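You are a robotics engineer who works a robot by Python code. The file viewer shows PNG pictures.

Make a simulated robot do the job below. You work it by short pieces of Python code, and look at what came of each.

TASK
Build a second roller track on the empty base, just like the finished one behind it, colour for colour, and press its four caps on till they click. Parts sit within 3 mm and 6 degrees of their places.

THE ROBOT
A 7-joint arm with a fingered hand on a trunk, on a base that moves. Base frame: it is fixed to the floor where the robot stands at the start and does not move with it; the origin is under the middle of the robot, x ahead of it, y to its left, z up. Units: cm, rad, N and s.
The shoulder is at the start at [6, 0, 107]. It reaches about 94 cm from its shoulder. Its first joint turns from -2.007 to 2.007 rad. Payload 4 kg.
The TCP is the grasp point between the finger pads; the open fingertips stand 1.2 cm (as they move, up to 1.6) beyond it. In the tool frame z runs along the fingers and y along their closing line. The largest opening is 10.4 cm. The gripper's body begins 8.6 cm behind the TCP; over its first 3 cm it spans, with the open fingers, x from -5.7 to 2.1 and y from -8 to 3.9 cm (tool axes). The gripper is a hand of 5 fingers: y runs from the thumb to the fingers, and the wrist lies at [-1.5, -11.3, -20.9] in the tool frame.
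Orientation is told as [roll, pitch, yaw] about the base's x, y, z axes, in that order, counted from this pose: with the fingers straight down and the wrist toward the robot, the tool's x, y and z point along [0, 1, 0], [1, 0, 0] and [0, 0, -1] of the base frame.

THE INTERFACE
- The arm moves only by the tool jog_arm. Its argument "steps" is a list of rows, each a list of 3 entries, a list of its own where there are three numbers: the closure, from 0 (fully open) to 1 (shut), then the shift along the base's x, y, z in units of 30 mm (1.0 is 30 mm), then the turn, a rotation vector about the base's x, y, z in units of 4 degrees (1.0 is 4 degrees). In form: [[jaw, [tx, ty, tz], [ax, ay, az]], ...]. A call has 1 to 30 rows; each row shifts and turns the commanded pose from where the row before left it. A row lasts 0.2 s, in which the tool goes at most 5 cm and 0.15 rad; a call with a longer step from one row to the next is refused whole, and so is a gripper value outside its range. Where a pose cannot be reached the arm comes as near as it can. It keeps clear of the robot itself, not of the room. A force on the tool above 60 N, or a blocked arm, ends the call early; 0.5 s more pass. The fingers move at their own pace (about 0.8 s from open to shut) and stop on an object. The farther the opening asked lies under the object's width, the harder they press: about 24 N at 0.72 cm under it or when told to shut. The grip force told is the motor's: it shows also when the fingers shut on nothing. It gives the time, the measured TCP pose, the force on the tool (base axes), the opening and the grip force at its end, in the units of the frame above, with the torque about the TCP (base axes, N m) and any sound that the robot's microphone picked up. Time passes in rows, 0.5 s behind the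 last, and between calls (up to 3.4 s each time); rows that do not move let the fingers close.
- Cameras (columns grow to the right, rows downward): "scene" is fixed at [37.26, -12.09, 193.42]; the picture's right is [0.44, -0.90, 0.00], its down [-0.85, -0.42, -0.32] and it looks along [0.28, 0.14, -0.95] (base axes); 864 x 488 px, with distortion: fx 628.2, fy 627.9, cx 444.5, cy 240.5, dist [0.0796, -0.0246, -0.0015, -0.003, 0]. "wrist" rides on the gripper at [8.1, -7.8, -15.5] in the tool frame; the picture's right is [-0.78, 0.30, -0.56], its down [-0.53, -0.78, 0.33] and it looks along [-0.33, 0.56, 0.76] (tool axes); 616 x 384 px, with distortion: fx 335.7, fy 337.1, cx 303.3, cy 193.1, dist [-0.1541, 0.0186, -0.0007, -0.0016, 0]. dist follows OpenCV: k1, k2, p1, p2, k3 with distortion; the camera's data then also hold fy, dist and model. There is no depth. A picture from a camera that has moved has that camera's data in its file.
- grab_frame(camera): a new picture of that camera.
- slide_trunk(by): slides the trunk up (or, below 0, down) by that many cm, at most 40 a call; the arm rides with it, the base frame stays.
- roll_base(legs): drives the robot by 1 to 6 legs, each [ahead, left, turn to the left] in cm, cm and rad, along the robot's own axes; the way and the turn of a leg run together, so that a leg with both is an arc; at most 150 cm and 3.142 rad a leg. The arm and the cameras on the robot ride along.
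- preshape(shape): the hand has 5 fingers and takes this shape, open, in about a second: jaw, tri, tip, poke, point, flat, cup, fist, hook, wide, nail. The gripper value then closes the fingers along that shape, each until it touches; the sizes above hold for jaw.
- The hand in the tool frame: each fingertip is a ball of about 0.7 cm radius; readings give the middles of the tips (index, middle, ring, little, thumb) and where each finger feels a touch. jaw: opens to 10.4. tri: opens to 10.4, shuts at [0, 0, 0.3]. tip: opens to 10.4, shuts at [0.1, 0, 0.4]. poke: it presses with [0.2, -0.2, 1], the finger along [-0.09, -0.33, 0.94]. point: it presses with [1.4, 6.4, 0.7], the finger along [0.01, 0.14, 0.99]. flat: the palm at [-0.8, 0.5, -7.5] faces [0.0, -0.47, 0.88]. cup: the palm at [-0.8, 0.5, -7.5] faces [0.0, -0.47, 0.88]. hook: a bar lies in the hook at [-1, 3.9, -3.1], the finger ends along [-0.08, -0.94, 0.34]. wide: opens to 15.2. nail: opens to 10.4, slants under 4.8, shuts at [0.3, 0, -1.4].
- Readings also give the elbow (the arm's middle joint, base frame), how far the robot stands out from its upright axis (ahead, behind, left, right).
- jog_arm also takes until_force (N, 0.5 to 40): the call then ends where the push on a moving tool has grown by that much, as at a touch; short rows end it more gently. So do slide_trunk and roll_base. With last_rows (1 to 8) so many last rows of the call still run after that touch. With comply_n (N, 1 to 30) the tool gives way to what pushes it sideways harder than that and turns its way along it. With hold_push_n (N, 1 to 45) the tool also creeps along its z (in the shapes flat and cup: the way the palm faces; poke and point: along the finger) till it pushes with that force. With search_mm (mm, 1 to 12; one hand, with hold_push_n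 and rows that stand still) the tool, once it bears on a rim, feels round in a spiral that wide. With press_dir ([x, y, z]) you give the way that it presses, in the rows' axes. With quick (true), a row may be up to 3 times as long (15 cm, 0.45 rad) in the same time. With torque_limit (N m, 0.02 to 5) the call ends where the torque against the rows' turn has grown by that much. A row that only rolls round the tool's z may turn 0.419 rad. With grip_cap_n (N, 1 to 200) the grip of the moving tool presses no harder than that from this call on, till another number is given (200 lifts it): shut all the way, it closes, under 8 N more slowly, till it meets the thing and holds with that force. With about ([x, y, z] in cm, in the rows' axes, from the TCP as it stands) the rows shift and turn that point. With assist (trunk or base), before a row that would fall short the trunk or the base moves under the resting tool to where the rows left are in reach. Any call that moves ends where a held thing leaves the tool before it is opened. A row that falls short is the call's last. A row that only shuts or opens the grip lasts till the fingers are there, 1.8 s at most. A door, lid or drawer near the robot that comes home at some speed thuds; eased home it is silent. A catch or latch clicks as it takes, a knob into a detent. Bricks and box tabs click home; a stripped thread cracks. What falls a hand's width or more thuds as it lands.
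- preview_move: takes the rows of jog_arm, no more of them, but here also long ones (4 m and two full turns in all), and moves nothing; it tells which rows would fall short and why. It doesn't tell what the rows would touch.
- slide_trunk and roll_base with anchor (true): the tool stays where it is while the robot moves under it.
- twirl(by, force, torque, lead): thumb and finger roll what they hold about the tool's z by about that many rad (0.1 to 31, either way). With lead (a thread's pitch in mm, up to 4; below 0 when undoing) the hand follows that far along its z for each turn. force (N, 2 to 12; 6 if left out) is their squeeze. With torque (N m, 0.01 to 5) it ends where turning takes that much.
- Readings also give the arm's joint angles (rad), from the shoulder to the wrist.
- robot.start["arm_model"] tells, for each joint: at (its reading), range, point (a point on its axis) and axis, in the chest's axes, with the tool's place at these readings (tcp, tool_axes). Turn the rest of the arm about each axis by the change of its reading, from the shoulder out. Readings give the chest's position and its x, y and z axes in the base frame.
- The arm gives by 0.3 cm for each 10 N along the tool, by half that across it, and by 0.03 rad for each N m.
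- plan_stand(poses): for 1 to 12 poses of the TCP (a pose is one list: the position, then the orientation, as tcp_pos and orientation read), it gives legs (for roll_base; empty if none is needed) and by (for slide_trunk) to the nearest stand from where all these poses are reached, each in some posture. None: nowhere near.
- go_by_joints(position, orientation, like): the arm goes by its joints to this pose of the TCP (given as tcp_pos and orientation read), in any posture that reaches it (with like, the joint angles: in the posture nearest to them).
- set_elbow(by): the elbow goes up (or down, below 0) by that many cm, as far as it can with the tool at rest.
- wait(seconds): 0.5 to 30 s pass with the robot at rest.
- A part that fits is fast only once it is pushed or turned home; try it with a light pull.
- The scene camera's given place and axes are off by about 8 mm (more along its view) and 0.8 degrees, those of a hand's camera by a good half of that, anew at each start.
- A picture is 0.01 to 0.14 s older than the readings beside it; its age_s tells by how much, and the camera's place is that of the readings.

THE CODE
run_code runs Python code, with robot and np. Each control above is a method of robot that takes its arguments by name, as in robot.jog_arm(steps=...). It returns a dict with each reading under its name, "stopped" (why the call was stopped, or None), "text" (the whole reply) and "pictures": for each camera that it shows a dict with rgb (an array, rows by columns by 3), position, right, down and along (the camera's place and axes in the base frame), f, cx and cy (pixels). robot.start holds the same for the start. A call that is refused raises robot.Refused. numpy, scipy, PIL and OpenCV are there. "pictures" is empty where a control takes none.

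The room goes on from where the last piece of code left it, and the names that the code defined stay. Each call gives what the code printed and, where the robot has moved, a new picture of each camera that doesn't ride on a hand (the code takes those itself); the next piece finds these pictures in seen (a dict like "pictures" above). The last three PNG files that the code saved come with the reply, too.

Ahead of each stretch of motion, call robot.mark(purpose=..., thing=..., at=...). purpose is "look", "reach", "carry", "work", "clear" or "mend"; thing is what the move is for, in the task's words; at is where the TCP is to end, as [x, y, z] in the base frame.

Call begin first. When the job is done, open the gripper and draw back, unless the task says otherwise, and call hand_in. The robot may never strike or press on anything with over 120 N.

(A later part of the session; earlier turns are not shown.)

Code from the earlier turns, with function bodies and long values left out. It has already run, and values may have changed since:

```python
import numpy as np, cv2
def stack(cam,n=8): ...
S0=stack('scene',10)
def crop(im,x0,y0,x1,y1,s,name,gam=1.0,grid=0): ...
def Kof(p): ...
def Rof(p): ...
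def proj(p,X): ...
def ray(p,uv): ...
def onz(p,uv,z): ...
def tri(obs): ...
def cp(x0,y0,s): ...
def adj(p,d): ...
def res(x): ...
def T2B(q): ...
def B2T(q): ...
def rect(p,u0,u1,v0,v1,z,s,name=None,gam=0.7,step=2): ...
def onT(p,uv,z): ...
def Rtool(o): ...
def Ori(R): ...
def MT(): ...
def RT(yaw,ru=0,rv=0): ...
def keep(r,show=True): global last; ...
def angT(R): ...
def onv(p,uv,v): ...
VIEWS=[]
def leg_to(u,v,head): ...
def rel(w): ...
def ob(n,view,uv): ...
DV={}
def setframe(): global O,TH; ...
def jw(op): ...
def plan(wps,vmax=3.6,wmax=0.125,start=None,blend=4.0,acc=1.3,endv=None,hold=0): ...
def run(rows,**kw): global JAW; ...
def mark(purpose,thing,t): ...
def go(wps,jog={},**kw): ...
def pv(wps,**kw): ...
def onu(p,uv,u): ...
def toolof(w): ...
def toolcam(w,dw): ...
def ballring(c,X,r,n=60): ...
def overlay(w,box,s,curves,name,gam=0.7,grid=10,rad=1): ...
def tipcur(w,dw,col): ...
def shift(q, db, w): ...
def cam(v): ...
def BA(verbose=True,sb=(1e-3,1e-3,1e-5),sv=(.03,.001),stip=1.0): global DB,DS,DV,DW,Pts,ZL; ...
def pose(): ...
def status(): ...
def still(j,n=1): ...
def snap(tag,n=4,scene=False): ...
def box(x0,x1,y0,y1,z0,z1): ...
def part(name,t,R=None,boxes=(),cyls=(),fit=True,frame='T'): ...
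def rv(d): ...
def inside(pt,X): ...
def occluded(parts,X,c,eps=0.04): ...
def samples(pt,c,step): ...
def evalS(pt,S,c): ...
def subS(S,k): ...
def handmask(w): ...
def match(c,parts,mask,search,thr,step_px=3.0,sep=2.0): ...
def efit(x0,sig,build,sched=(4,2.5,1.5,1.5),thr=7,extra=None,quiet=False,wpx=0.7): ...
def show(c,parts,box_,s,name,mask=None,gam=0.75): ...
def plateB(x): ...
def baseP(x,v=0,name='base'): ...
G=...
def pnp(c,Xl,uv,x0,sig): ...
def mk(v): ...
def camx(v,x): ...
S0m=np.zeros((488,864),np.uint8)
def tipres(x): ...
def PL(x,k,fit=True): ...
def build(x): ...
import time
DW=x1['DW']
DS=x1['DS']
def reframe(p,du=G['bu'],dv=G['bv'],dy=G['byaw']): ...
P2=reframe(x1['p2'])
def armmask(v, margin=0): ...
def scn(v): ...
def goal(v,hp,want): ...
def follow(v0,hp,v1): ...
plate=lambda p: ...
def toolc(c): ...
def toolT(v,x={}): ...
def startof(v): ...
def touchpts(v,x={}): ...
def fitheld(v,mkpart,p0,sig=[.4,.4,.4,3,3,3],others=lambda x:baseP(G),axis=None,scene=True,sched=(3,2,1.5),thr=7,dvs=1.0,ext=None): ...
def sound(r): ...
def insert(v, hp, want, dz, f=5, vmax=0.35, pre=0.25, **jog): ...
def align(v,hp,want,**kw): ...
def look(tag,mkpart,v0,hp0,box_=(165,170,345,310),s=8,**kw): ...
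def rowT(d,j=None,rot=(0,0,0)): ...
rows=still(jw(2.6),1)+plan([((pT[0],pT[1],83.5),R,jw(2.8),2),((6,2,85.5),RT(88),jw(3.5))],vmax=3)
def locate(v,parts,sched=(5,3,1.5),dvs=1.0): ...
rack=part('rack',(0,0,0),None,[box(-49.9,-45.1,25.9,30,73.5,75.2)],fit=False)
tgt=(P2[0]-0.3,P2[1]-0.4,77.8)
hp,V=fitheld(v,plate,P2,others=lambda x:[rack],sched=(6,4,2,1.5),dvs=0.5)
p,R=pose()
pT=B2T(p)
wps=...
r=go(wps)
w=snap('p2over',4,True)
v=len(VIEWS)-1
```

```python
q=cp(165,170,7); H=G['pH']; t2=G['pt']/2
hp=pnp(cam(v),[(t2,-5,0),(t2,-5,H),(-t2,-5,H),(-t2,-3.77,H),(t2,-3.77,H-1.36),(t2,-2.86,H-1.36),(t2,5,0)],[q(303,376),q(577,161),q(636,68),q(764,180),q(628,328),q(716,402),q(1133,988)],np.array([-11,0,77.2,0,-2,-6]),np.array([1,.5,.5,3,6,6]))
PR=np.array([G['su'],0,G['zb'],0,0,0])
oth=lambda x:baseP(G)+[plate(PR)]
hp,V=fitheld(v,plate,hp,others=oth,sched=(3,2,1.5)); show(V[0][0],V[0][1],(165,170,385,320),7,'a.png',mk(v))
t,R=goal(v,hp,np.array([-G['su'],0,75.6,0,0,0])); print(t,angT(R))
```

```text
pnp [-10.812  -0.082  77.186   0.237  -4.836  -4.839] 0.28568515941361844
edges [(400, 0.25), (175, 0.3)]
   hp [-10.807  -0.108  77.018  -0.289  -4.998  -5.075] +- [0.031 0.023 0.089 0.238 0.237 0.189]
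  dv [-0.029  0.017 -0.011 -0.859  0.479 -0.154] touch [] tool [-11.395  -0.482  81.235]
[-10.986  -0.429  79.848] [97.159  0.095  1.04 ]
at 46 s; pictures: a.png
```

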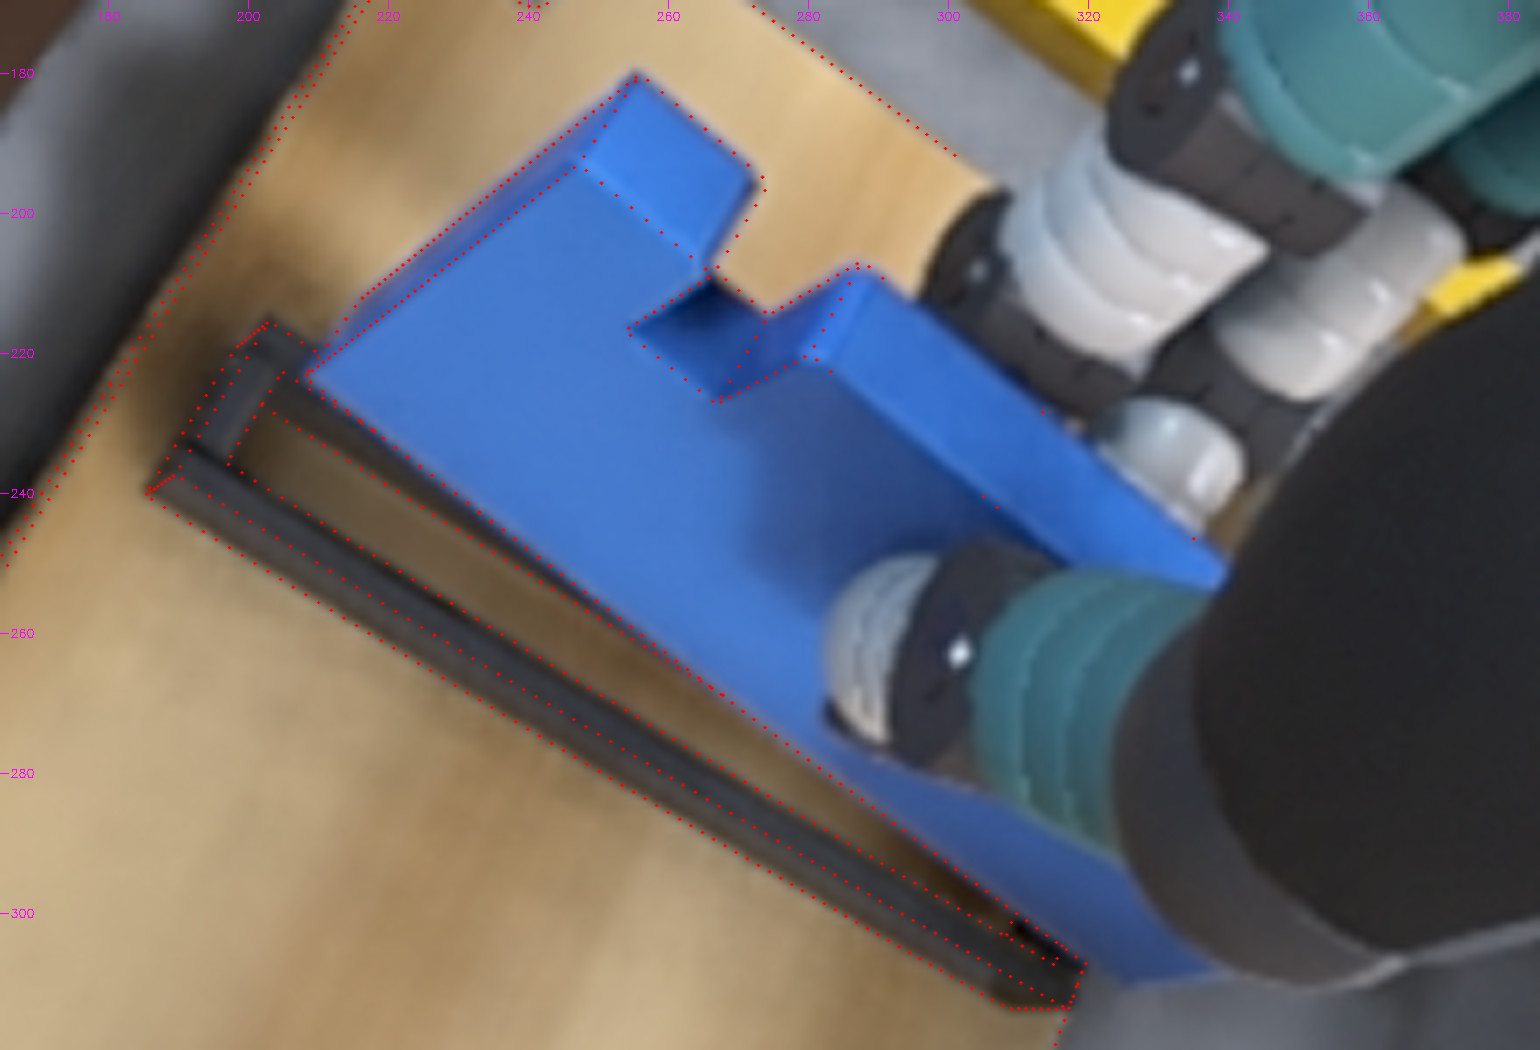

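```python
r=align(v,hp,[-G['su'],0,75.55,0,0,0]); print(r['fingertips'])
v,hp=look('p2rim',plate,v,hp,others=oth,sched=(4,3,2,1.5),box_=(165,170,385,320),s=7)
```

```text
t 47.8 T [-10.89  -0.43  79.71] ang [96.76  0.1   0.93] F [ 0.1  0.8 -0.5] Tq [-0.01  0.01 -0.01] open 0.0 grip 24.0 stop None {'touch': [[0.76, 0.28, 0.5], [-1.01, 0.06, 0.26], [-2.71, -0.16, 0.03], [-4.03, -0.27, -1.28], [0.01, -0.75, 0.31]]}
[[0.64, 0.69, 0.48], [-1.12, 0.55, 0.4], [-2.73, 0.27, 0.04], [-4.26, 0.15, -1.16], [0.06, -1.09, 0.22]]
view 17
edges [(336, 0.25), (134, 0.34)]
   hp [-10.683  -0.039  75.399  -0.317  -0.164  -0.455] +- [0.037 0.023 0.081 0.273 0.237 0.205]
  dv [-0.028  0.028 -0.04  -1.25  -0.415 -0.707] touch [] tool [-10.857  -0.451  79.719]
at 48 s; pictures: scene, a.png
```

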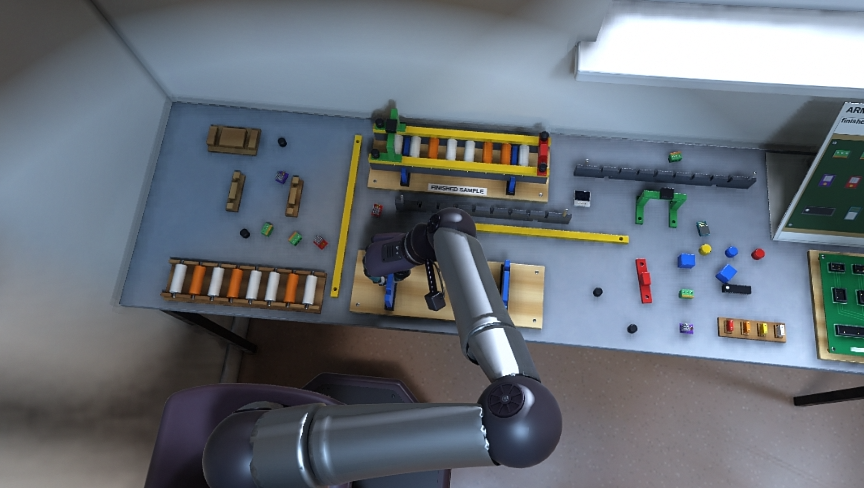

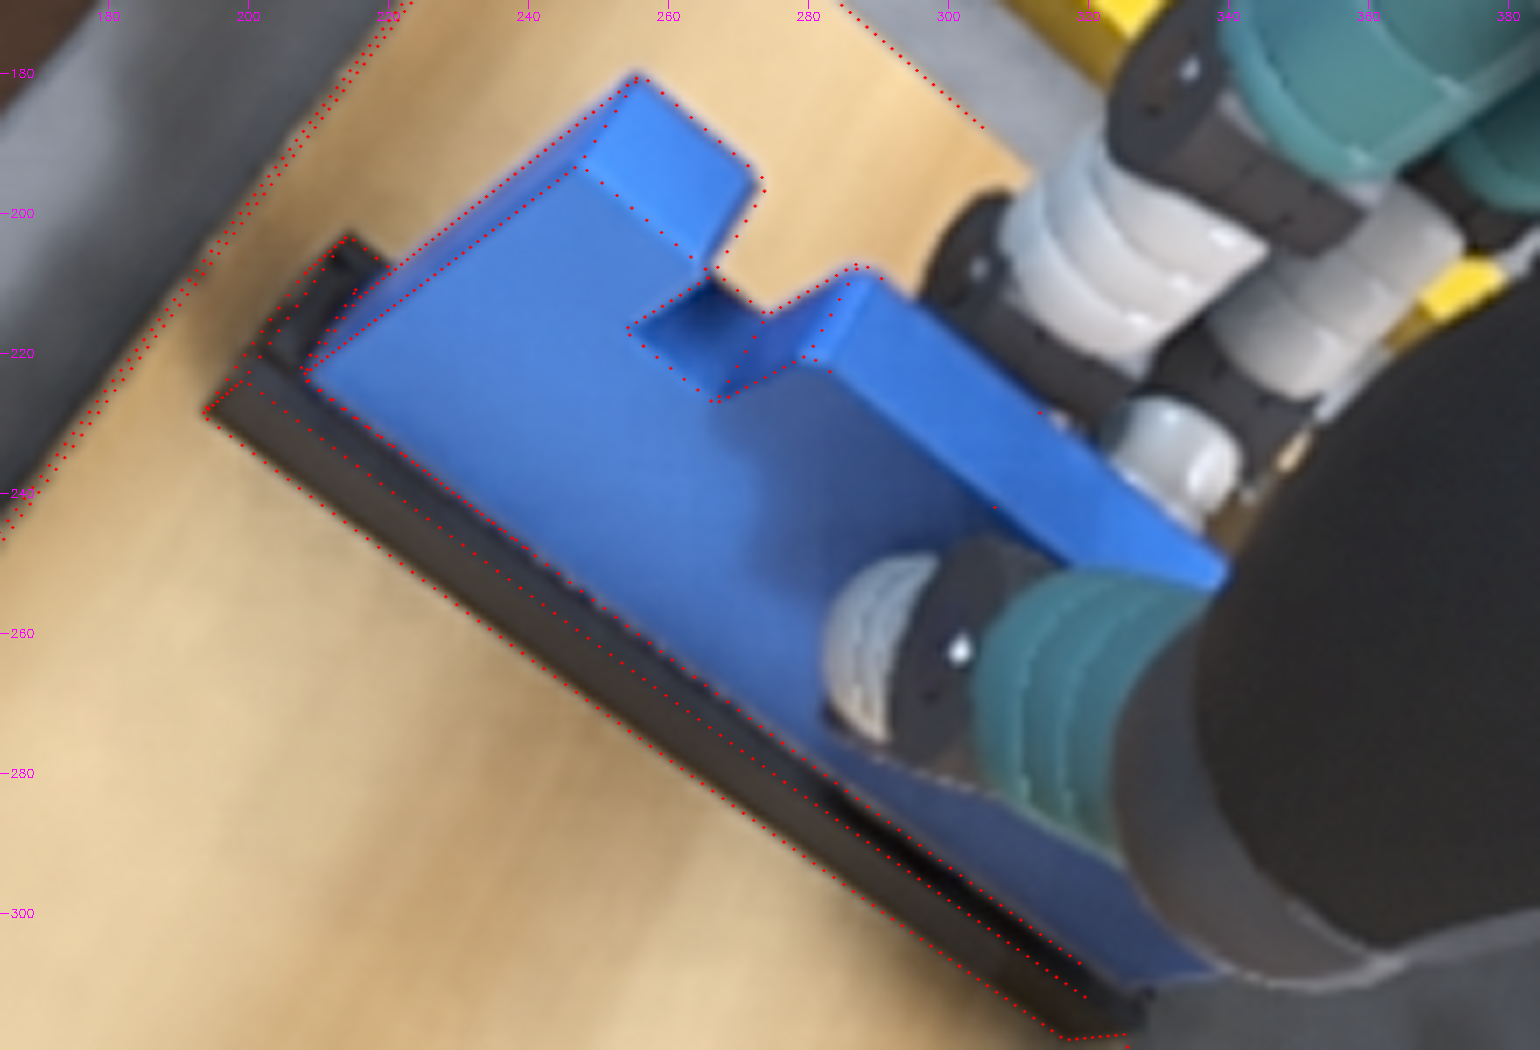

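```python
rows=[rowT((-0.14,0.02,0),rot=(0.3,0.1,0.45)),rowT((0,0,-0.08)),rowT((0,0,-0.16)),rowT((0,0,-0.2))]+[rowT((0,0,-0.26))]*4
r=run(rows,until_force=6); print(r['fingertips'],sound(r))
v,hp=look('p2seat',plate,v,hp,others=oth,sched=(4,3,2,1.5),box_=(165,170,385,320),s=7)
```

```text
t 49.9 T [-11.03  -0.42  78.26] ang [97.21  0.57  1.01] F [-0.4 -0.   4.5] Tq [-0.02 -0.   -0.01] open 0.0 grip 24.0 stop None {'touch': [[0.75, 0.32, 0.5], [-1.01, 0.06, 0.31], [-2.6, -0.2, 0.15], None, [-0.05, -0.68, 0.29]]}
[[0.73, 0.59, 0.53], [-0.98, 0.54, 0.29], [-2.75, 0.31, 0.03], [-4.17, 0.34, -1.3], [0.06, -1.14, 0.31]] []
view 18
edges [(288, 0.22), (135, 0.34)]
   hp [-10.891  -0.059  74.119  -0.84   -0.368   1.213] +- [0.08  0.03  0.083 0.349 0.824 0.461]
  dv [ 0.075 -0.03  -0.103 -1.572 -1.463 -0.089] touch [] tool [-11.048  -0.414  78.41 ]
at 50 s; pictures: scene, a.png
```

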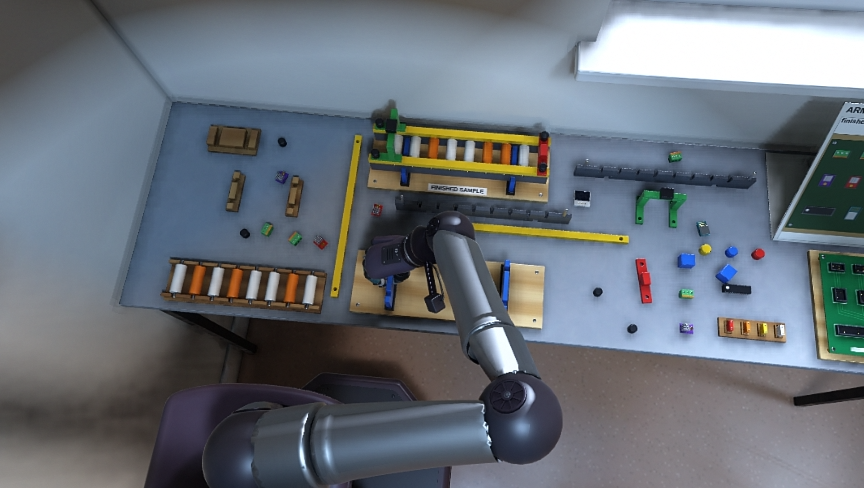

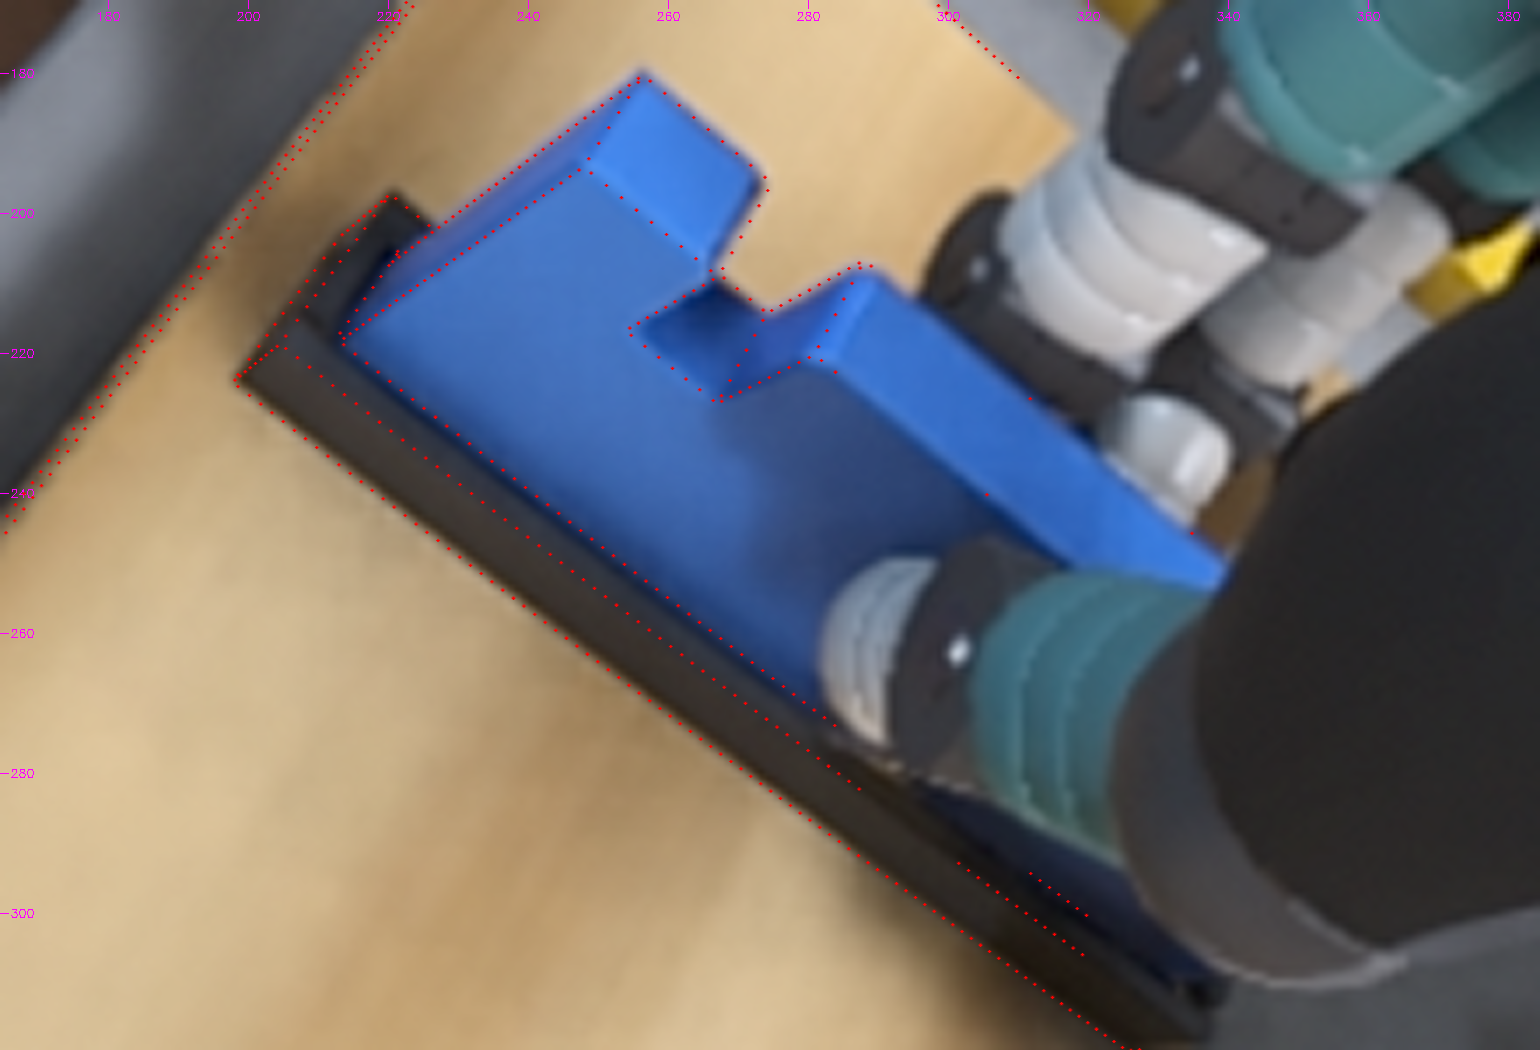

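```python
PLl=np.array([-G['su'],0,G['zb'],0,0,0])
G.update(zt=72.97,rL=35.,rT=0.8,rH=3.3,tw=0.6,td=1.0,bw=1.1,bd=0.7,pitch=3.6,pu=16.,pr=0.22,ph=6.4,yL=35.,yW=1.5,yT=1.15,hr=0.35,sv=26.0,suo=0.,rR=1.0,rl=5.4,ar=0.22,al=7.8)
def railB(x):
    L,T,H=x['rL']/2,x['rT']/2,x['rH']; B=[box(-L,L,-T,T,x['bd'],H-x['td'])]
    e=[-L]+[s*x['su']+k*x['bw']/2 for s in(-1,1) for k in(-1,1)]+[L]; B+=[box(e[i],e[i+1],-T,T,0,x['bd']) for i in range(0,6,2)]
    e=[-L]+[(i-3.5)*x['pitch']+k*x['tw']/2 for i in range(8) for k in(-1,1)]+[L]; B+=[box(e[i],e[i+1],-T,T,H-x['td'],H) for i in range(0,18,2)]
    return B,[(s*x['pu'],0,H,s*x['pu'],0,x['ph'],x['pr']) for s in(-1,1)]
def rail(p,x=None,fit=True):
    B,C=railB(x or G); return part('rail',p[:3],rv(p[3:]),B,C,fit)
def strip(p,x=None,fit=True):
    x=x or G; return part('strip',p[:3],rv(p[3:]),[box(-x['yL']/2,x['yL']/2,-x['yW']/2,x['yW']/2,0,x['yT'])],[(s*x['pu'],0,x['yT']-0.01,s*x['pu'],0,x['yT']+0.005,x['hr']) for s in(-1,1)],fit)
def roller(p,x=None,fit=True):
    x=x or G; return part('roller',p[:3],rv(p[3:]),[],[(0,-x['rl']/2,0,0,x['rl']/2,0,x['rR']),(0,-x['al']/2,0,0,-x['rl']/2,0,x['ar']),(0,x['rl']/2,0,0,x['al']/2,0,x['ar'])],fit)
def zrail(x): return x['zb']+x['pH']-x['nd']-x['bd']
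def sample(x,fit=True):
    v0,u0=x['sv'],x['suo']; zr=zrail(x); P=baseP(x,v0,'s')
    P+=[part('plate',(u0+s*x['su'],v0,x['zb']),None,plateB(x)) for s in(-1,1)]
    for s in(-1,1):
        r=rail([u0,v0+s*x['nv'],zr,0,0,0],x); r['C']=r['C'][:0]; y=strip([u0,v0+s*x['nv'],zr+x['rH'],0,0,0],x); y['C']=y['C'][:0]; P+=[r,y]
    P+=[roller([u0+(i-3.5)*x['pitch'],v0,zr+x['rH']-x['td']+x['ar'],0,0,0],x) for i in range(8)]
    zs=zr+x['rH']+x['yT']
    P.append(part('ends',(u0,v0,zs),None,[box(-17.2,-11.3,-4.2,-2.5,0,0.7),box(-17.2,-11.3,2.5,4.2,0,0.7),box(-14,-12.4,-4.2,-2.5,0,7.5),box(-14,-12.4,2.5,4.2,0,7.5),box(-14.4,-12,-4.2,4.2,6,9),box(15,17,-4.5,4.5,0,2.8),box(-17,-15,-4.3,-2.3,0,2.4),box(-17,-15,2.3,4.3,0,2.4)],fit=False))
    return P
R1=np.array([5.5,16.27,G['zt'],0,0,0.]); R2=np.array([41.2,27.25,G['zt'],0,0,0.]); Y1=np.array([17.2,13.27,G['zt'],0,0,0.]); Y2=np.array([-21.83,13.88,G['zt'],0,0,90.])
P=baseP(G)+sample(G)+[rail(R1),rail(R2),strip(Y1),strip(Y2)]
show(cam(0),P,(100,0,420,150),5,'a.png',mk(0)); show(cam(1),P,(180,120,400,384),5,'b.png',mk(1)); show(cam('S'),P,(340,90,780,260),3.6,'c.png',None)
```

```text
at 50 s; pictures: a.png, b.png, c.png
```

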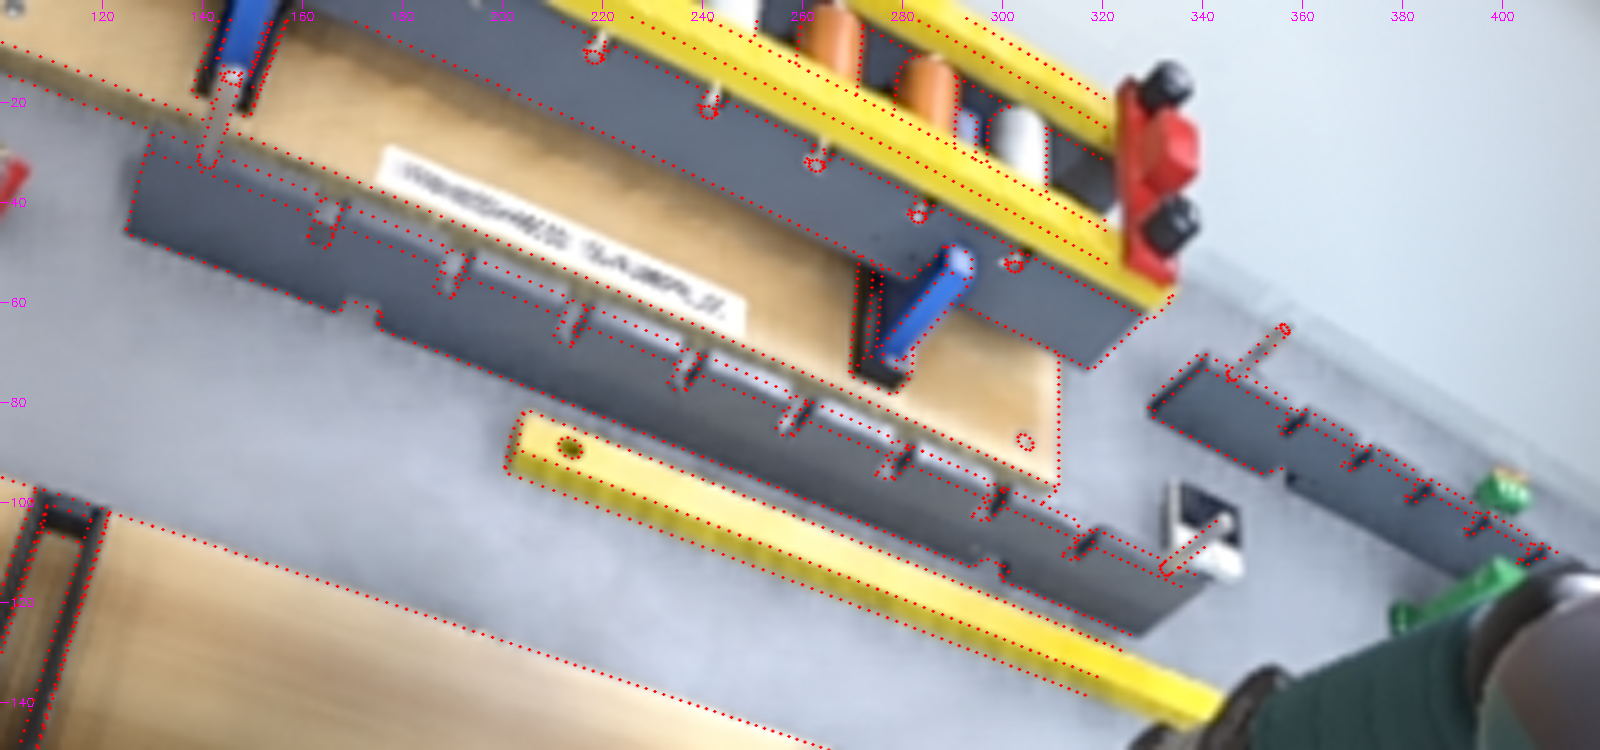

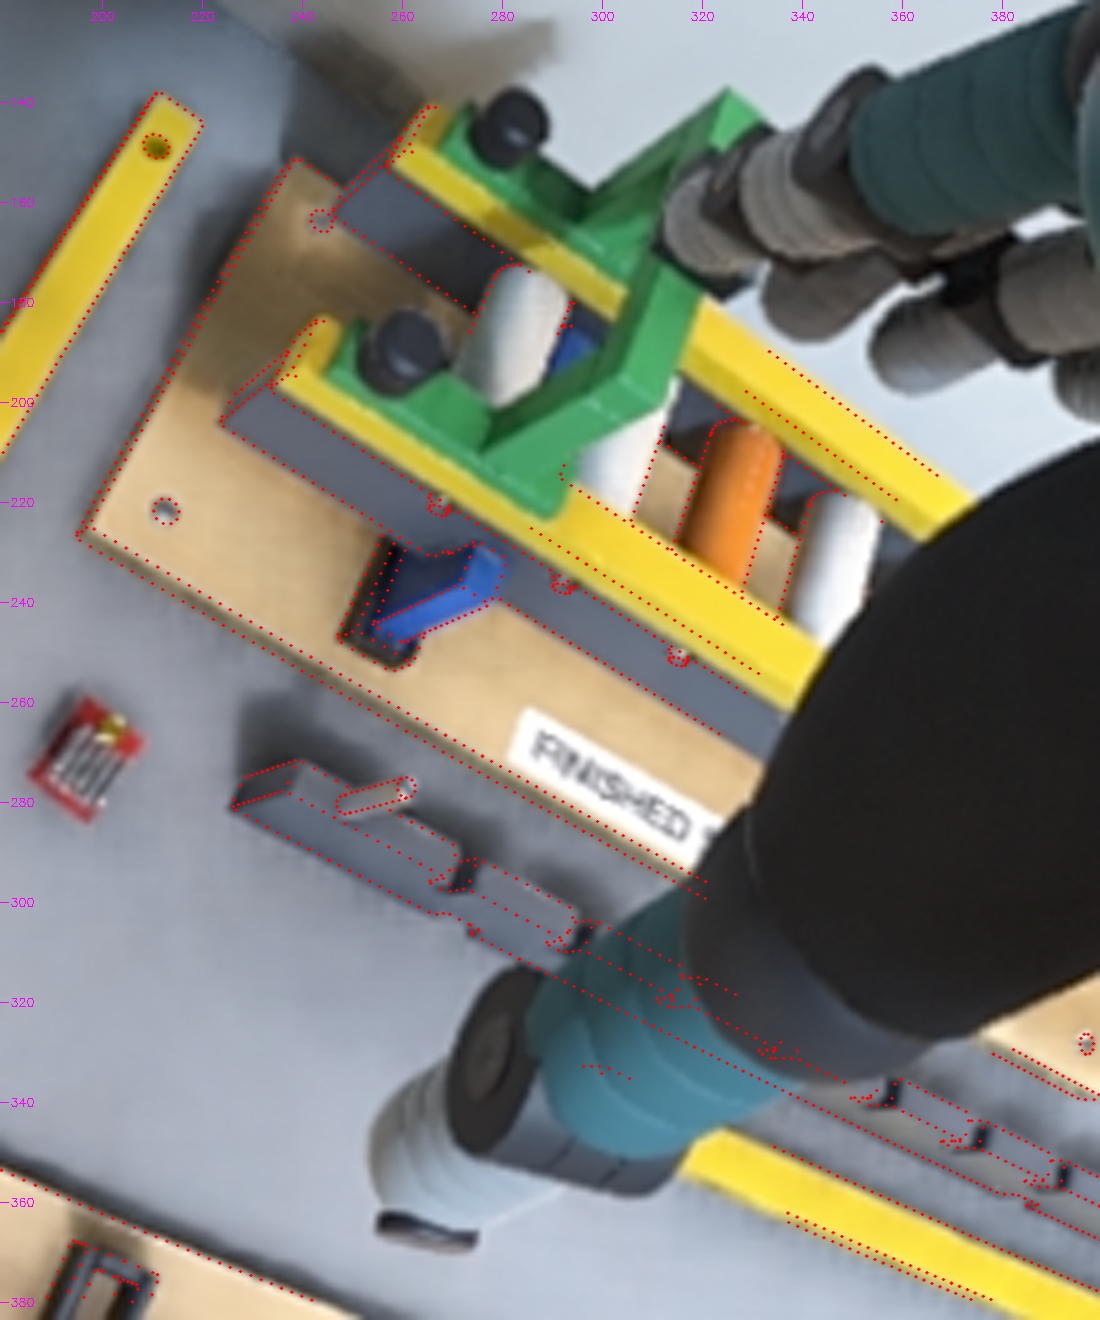

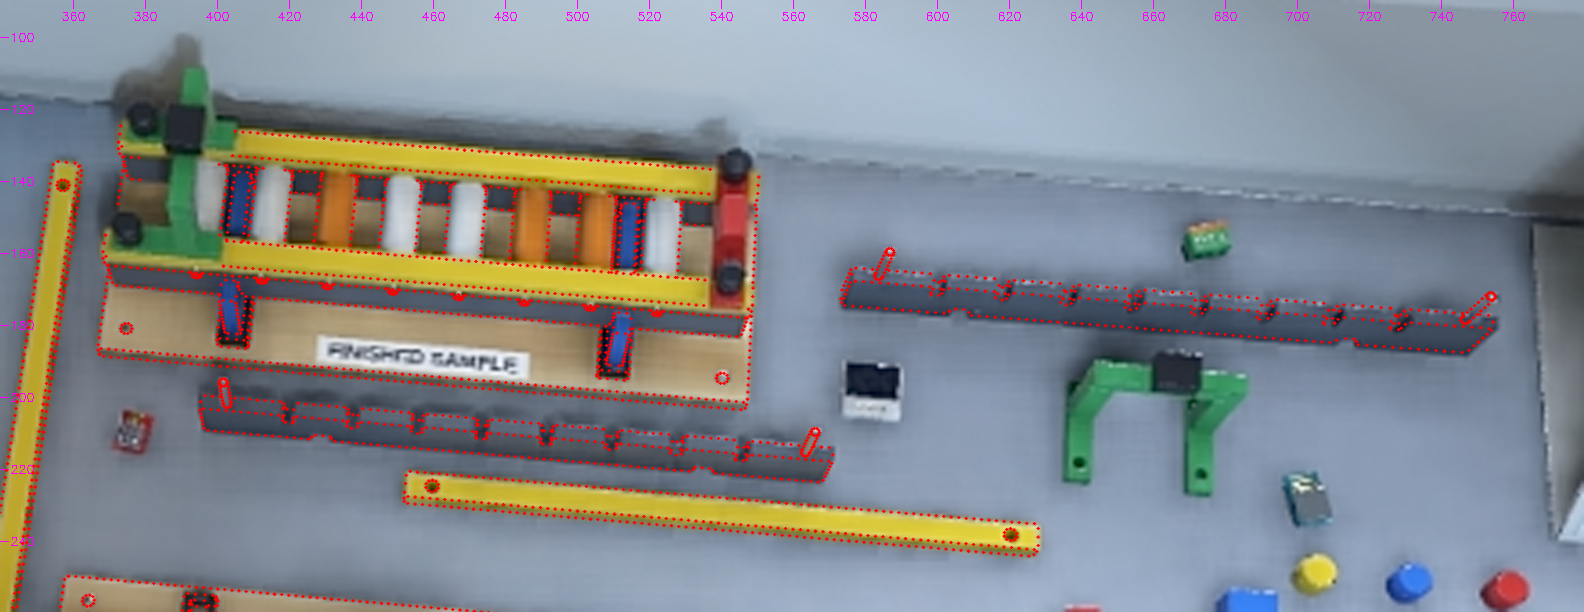

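```python
def handmask(w):
    m=np.zeros((384,616),np.uint8)
    cv2.fillPoly(m,[np.array([(393,125),(410,110),(450,117),(520,162),(600,243),(616,232),(616,384),(510,384),(445,292),(380,328),(350,337),(320,312),(322,270),(345,232),(378,205),(392,195)])],1)
    t=proj(toolcam(w,DW),np.array(w['read']['fingertips'])); P=lambda a:(int(a[0]),int(a[1]))
    for i in range(4):
        if w['read']['fingertips'][i][2]<-3.5: continue
        a=t[i]; b=a+(10,-22); c=a+(38,-51)
        if w['read']['opening']>7: b=a+(15,-8); c=a+(35,-14)
        for p,q,r in((a,b,13),(b,c,15),(c,np.array([410,140+25*i]),20)): cv2.line(m,P(p),P(q),1,2*r)
    cv2.circle(m,P(t[4]),16,1,-1); e=t[4]+((10,7) if w['read']['opening']<5 else (15,-12)); cv2.line(m,P(e),P(np.array([345,0.5*e[1]+145])),1,48)
    return m
MASK={}
vs=(0,1,5,13)
x0=dict(G,DW=DW.copy(),DS=DS.copy(),R1=R1[[0,1,5]],R2=R2[[0,1,5]],Y1=Y1[[0,1,5]],Y2=Y2[[0,1,5]],PR=np.array([G['su'],0,0,0.]),**{'_dv%d'%v:np.zeros(6) for v in vs})
sig={k:0.15 for k in 'zt rL rT rH tw td bw bd pitch pu pr ph yL yW yT hr sv suo rR rl'.split()}; sig.update(pH=0.04,nd=0.04,nv=0.02,zb=0.04,bT=0.1,DW=[.03,.03,.04,.001,.001,.001],DS=[.4,.4,.2,.003,.003,.002],R1=[.2,.2,.5],R2=[.2,.2,.5],Y1=[.2,.2,.5],Y2=[.2,.2,.5],PR=[.1,.1,2,1],**{'_dv%d'%v:[.06,.06,.06,.0015,.0015,.0015] for v in vs})
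def flat(p,z): return np.array([p[0],p[1],z,0,0,p[2]])
def build(x):
    P=baseP(x)+sample(x)+[rail(flat(x['R1'],x['zt']),x),rail(flat(x['R2'],x['zt']),x),strip(flat(x['Y1'],x['zt']),x),strip(flat(x['Y2'],x['zt']),x)]
    pr=part('plate',(x['PR'][0],x['PR'][1],x['zb']),rv([0,x['PR'][2],x['PR'][3]]),plateB(x))
    h5=part('plate',(11.07,0.27,77.44),rv([.8,-1.4,1.5]),plateB(x),fit=False)
    return [(adj(S0,x['DS']),P,S0m),(camx(0,x),P,mk(0)),(camx(1,x),P,mk(1)),(camx(5,x),P+[h5],mk(5)),(camx(13,x),P+[pr],mk(13))]
t0=time.time(); x1=efit(x0,sig,build,sched=(2.5,1.5,1.2),thr=6); print(time.time()-t0)
for vv in vs: print(x1['_dv%d'%vv]*[1,1,1,1000,1000,1000])
V=build(x1); show(V[4][0],V[4][1],(100,250,480,384),4,'a.png',mk(13)); show(V[3][0],V[3][1],(330,280,520,384),7,'b.png',mk(5))
```

```text
edges [(1545, 0.27), (1753, 0.27), (1123, 0.24), (800, 0.23), (1262, 0.23)]
   bT 1.148 +- [0.022]
   zb 74.157 +- [0.03]
   pH 5.46 +- [0.022]
   nv 3.299 +- [0.005]
   nd 1.364 +- [0.033]
   zt 73.027 +- [0.033]
   rL 34.962 +- [0.034]
   rT 0.785 +- [0.012]
   rH 3.783 +- [0.011]
   tw 0.616 +- [0.019]
   td 1.325 +- [0.019]
   bw 1.053 +- [0.062]
   bd 0.883 +- [0.038]
   pitch 3.603 +- [0.004]
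   pu 16.001 +- [0.014]
   pr 0.28 +- [0.012]
   ph 6.595 +- [0.041]
   yL 34.992 +- [0.036]
   yW 1.406 +- [0.007]
   yT 1.148 +- [0.008]
   hr 0.339 +- [0.016]
   sv 25.998 +- [0.012]
   suo 0.005 +- [0.009]
   rR 0.988 +- [0.011]
   rl 5.268 +- [0.053]
   DW [-0.334  0.569  0.252  0.003 -0.006  0.004] +- [0.024 0.023 0.028 0.001 0.001 0.001]
   DS [ 0.648  0.303  0.521 -0.004  0.006 -0.011] +- [0.16  0.191 0.061 0.002 0.001 0.   ]
   R1 [ 5.446 16.139 -0.026] +- [0.01  0.012 0.034]
   R2 [41.138 26.946 -0.011] +- [0.032 0.027 0.078]
   Y1 [17.234 13.205  0.036] +- [0.031 0.014 0.067]
   Y2 [-21.782  13.848  90.002] +- [0.011 0.021 0.035]
   PR [10.782  0.025  0.276 -0.557] +- [0.018 0.01  0.194 0.081]
76.28710460662842
[-0.036  0.029 -0.015  0.082  1.188 -0.37 ]
[ 0.    -0.033 -0.061 -0.443 -0.366  0.076]
[-0.016  0.035  0.021 -0.844 -1.713 -0.396]
[ 0.081  0.006  0.034  1.654 -0.29   0.358]
at 50 s; pictures: a.png, b.png
```

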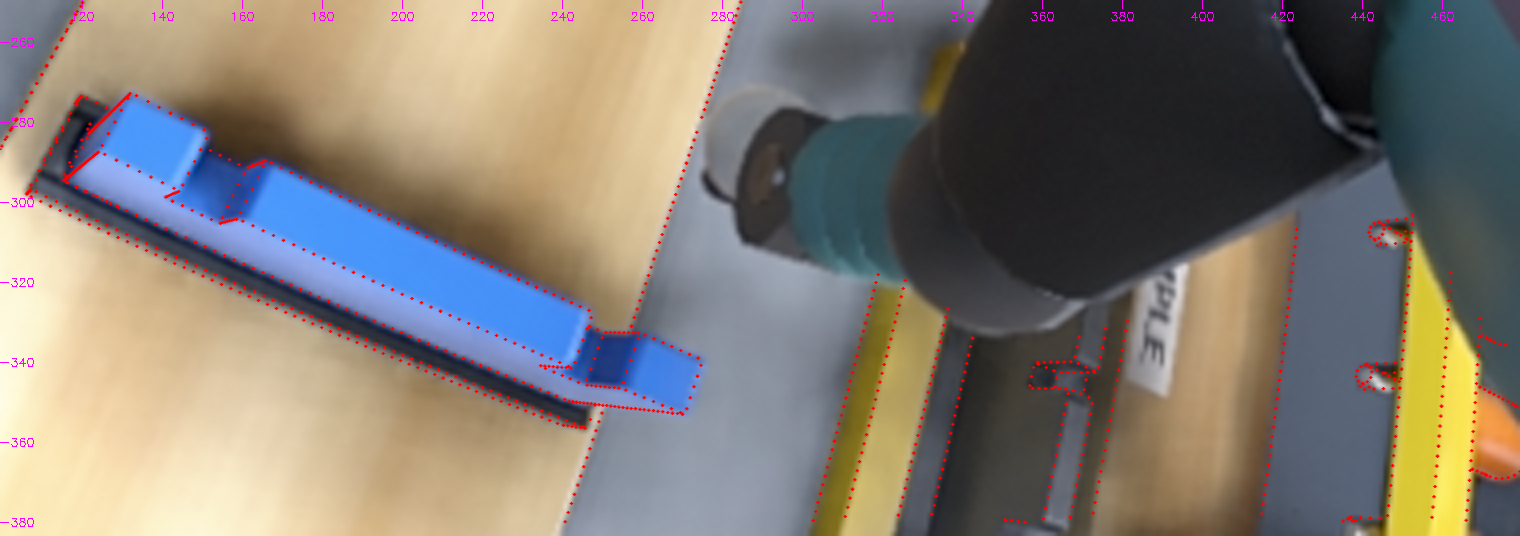

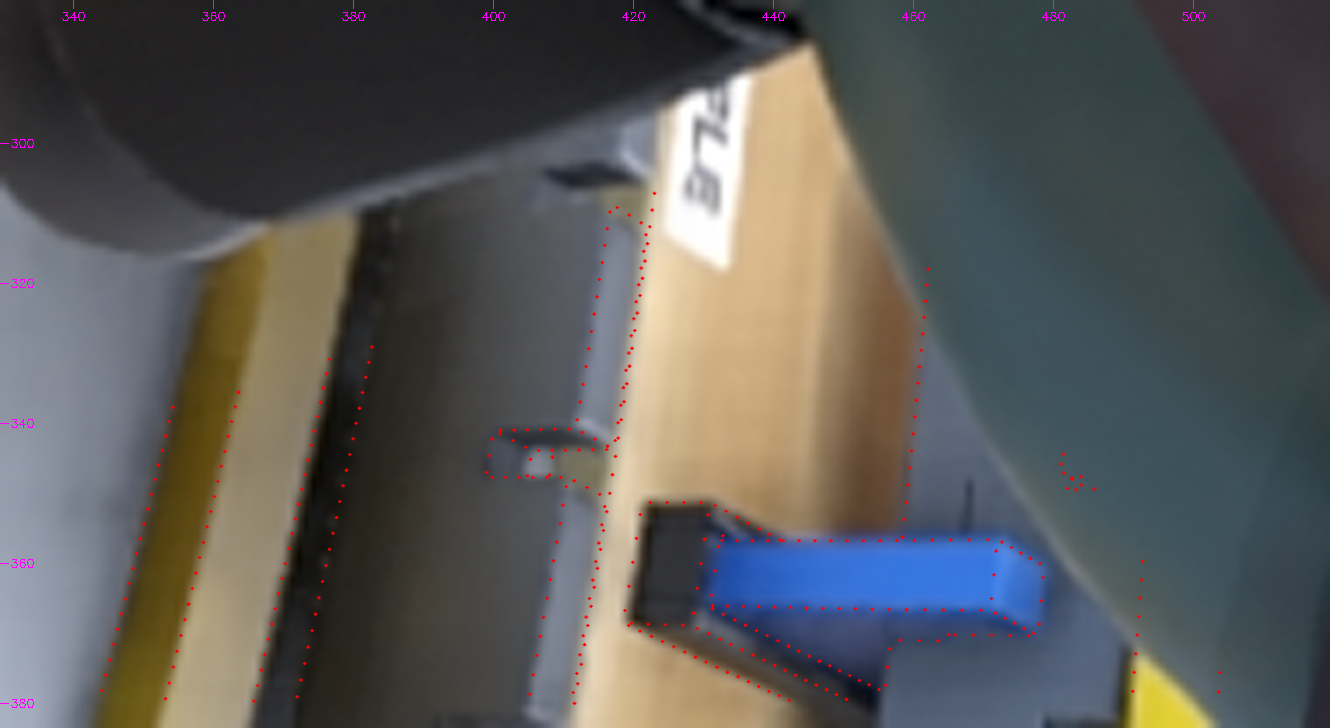

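```python
for k in G: G[k]=x1[k]
DW=x1['DW']; DS=x1['DS']
for vv in vs: DV[vv]=x1['_dv%d'%vv]
R1,R2,Y1,Y2=[flat(x1[k],G['zt']) for k in('R1','R2','Y1','Y2')]; PR=np.array([x1['PR'][0],x1['PR'][1],G['zb'],0,x1['PR'][2],x1['PR'][3]])
tcm=toolcam(VIEWS[0],DW)
def onx(uv,x):
    d=ray(tcm,uv)[0]; t=(x-tcm['position'][0])/d[0]; return tcm['position']+d*t,t
for n,uv,rp in [('thumb tip',(294,263),13),('IP',(305,266),19),('prox',(322,272),21),('MCP',(350,282),31),('thenar',(385,255),50),('PIP',(338,180),16),('DIP',(310,214),14),('iMCP',(412,140),25)]:
    for x in ((-0.5,0,0.5) if n[0] not in 'PDi' else (0.7,)):
        X,t=onx(uv,x); print(n,x,X.round(1),'r',round(rp*t/336,2))
crop(VIEWS[7]['scene'],470,230,560,310,12,'a.png',0.6,10); crop(VIEWS[18]['scene'],350,220,460,320,10,'b.png',0.6,10); crop(S0,625,180,700,235,16,'c.png',0.7,10)
```

```text
thumb tip -0.5 [-0.5 -0.6  1.6] r 0.78
thumb tip 0 [-0.  -1.1  0.7] r 0.73
thumb tip 0.5 [ 0.5 -1.5 -0.3] r 0.69
IP -0.5 [-0.5 -1.1  0.3] r 1.06
IP 0 [ 0.  -1.5 -0.6] r 1.0
IP 0.5 [ 0.5 -1.9 -1.5] r 0.94
prox -0.5 [-0.5 -1.8 -1.6] r 1.07
prox 0 [ 0.  -2.1 -2.4] r 1.0
prox 0.5 [ 0.5 -2.5 -3.2] r 0.94
MCP -0.5 [-0.5 -2.6 -4. ] r 1.38
MCP 0 [ 0.  -3.  -4.6] r 1.3
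MCP 0.5 [ 0.5 -3.3 -5.3] r 1.21
thenar -0.5 [-0.5 -1.7 -5.8] r 2.09
thenar 0 [ 0.  -2.1 -6.3] r 1.97
thenar 0.5 [ 0.5 -2.5 -6.9] r 1.84
PIP 0.7 [ 0.7  3.  -2.4] r 0.87
DIP 0.7 [ 0.7  1.4 -0.6] r 0.78
iMCP 0.7 [ 0.7  2.9 -7.5] r 1.13
at 50 s; pictures: a.png, b.png, c.png
```

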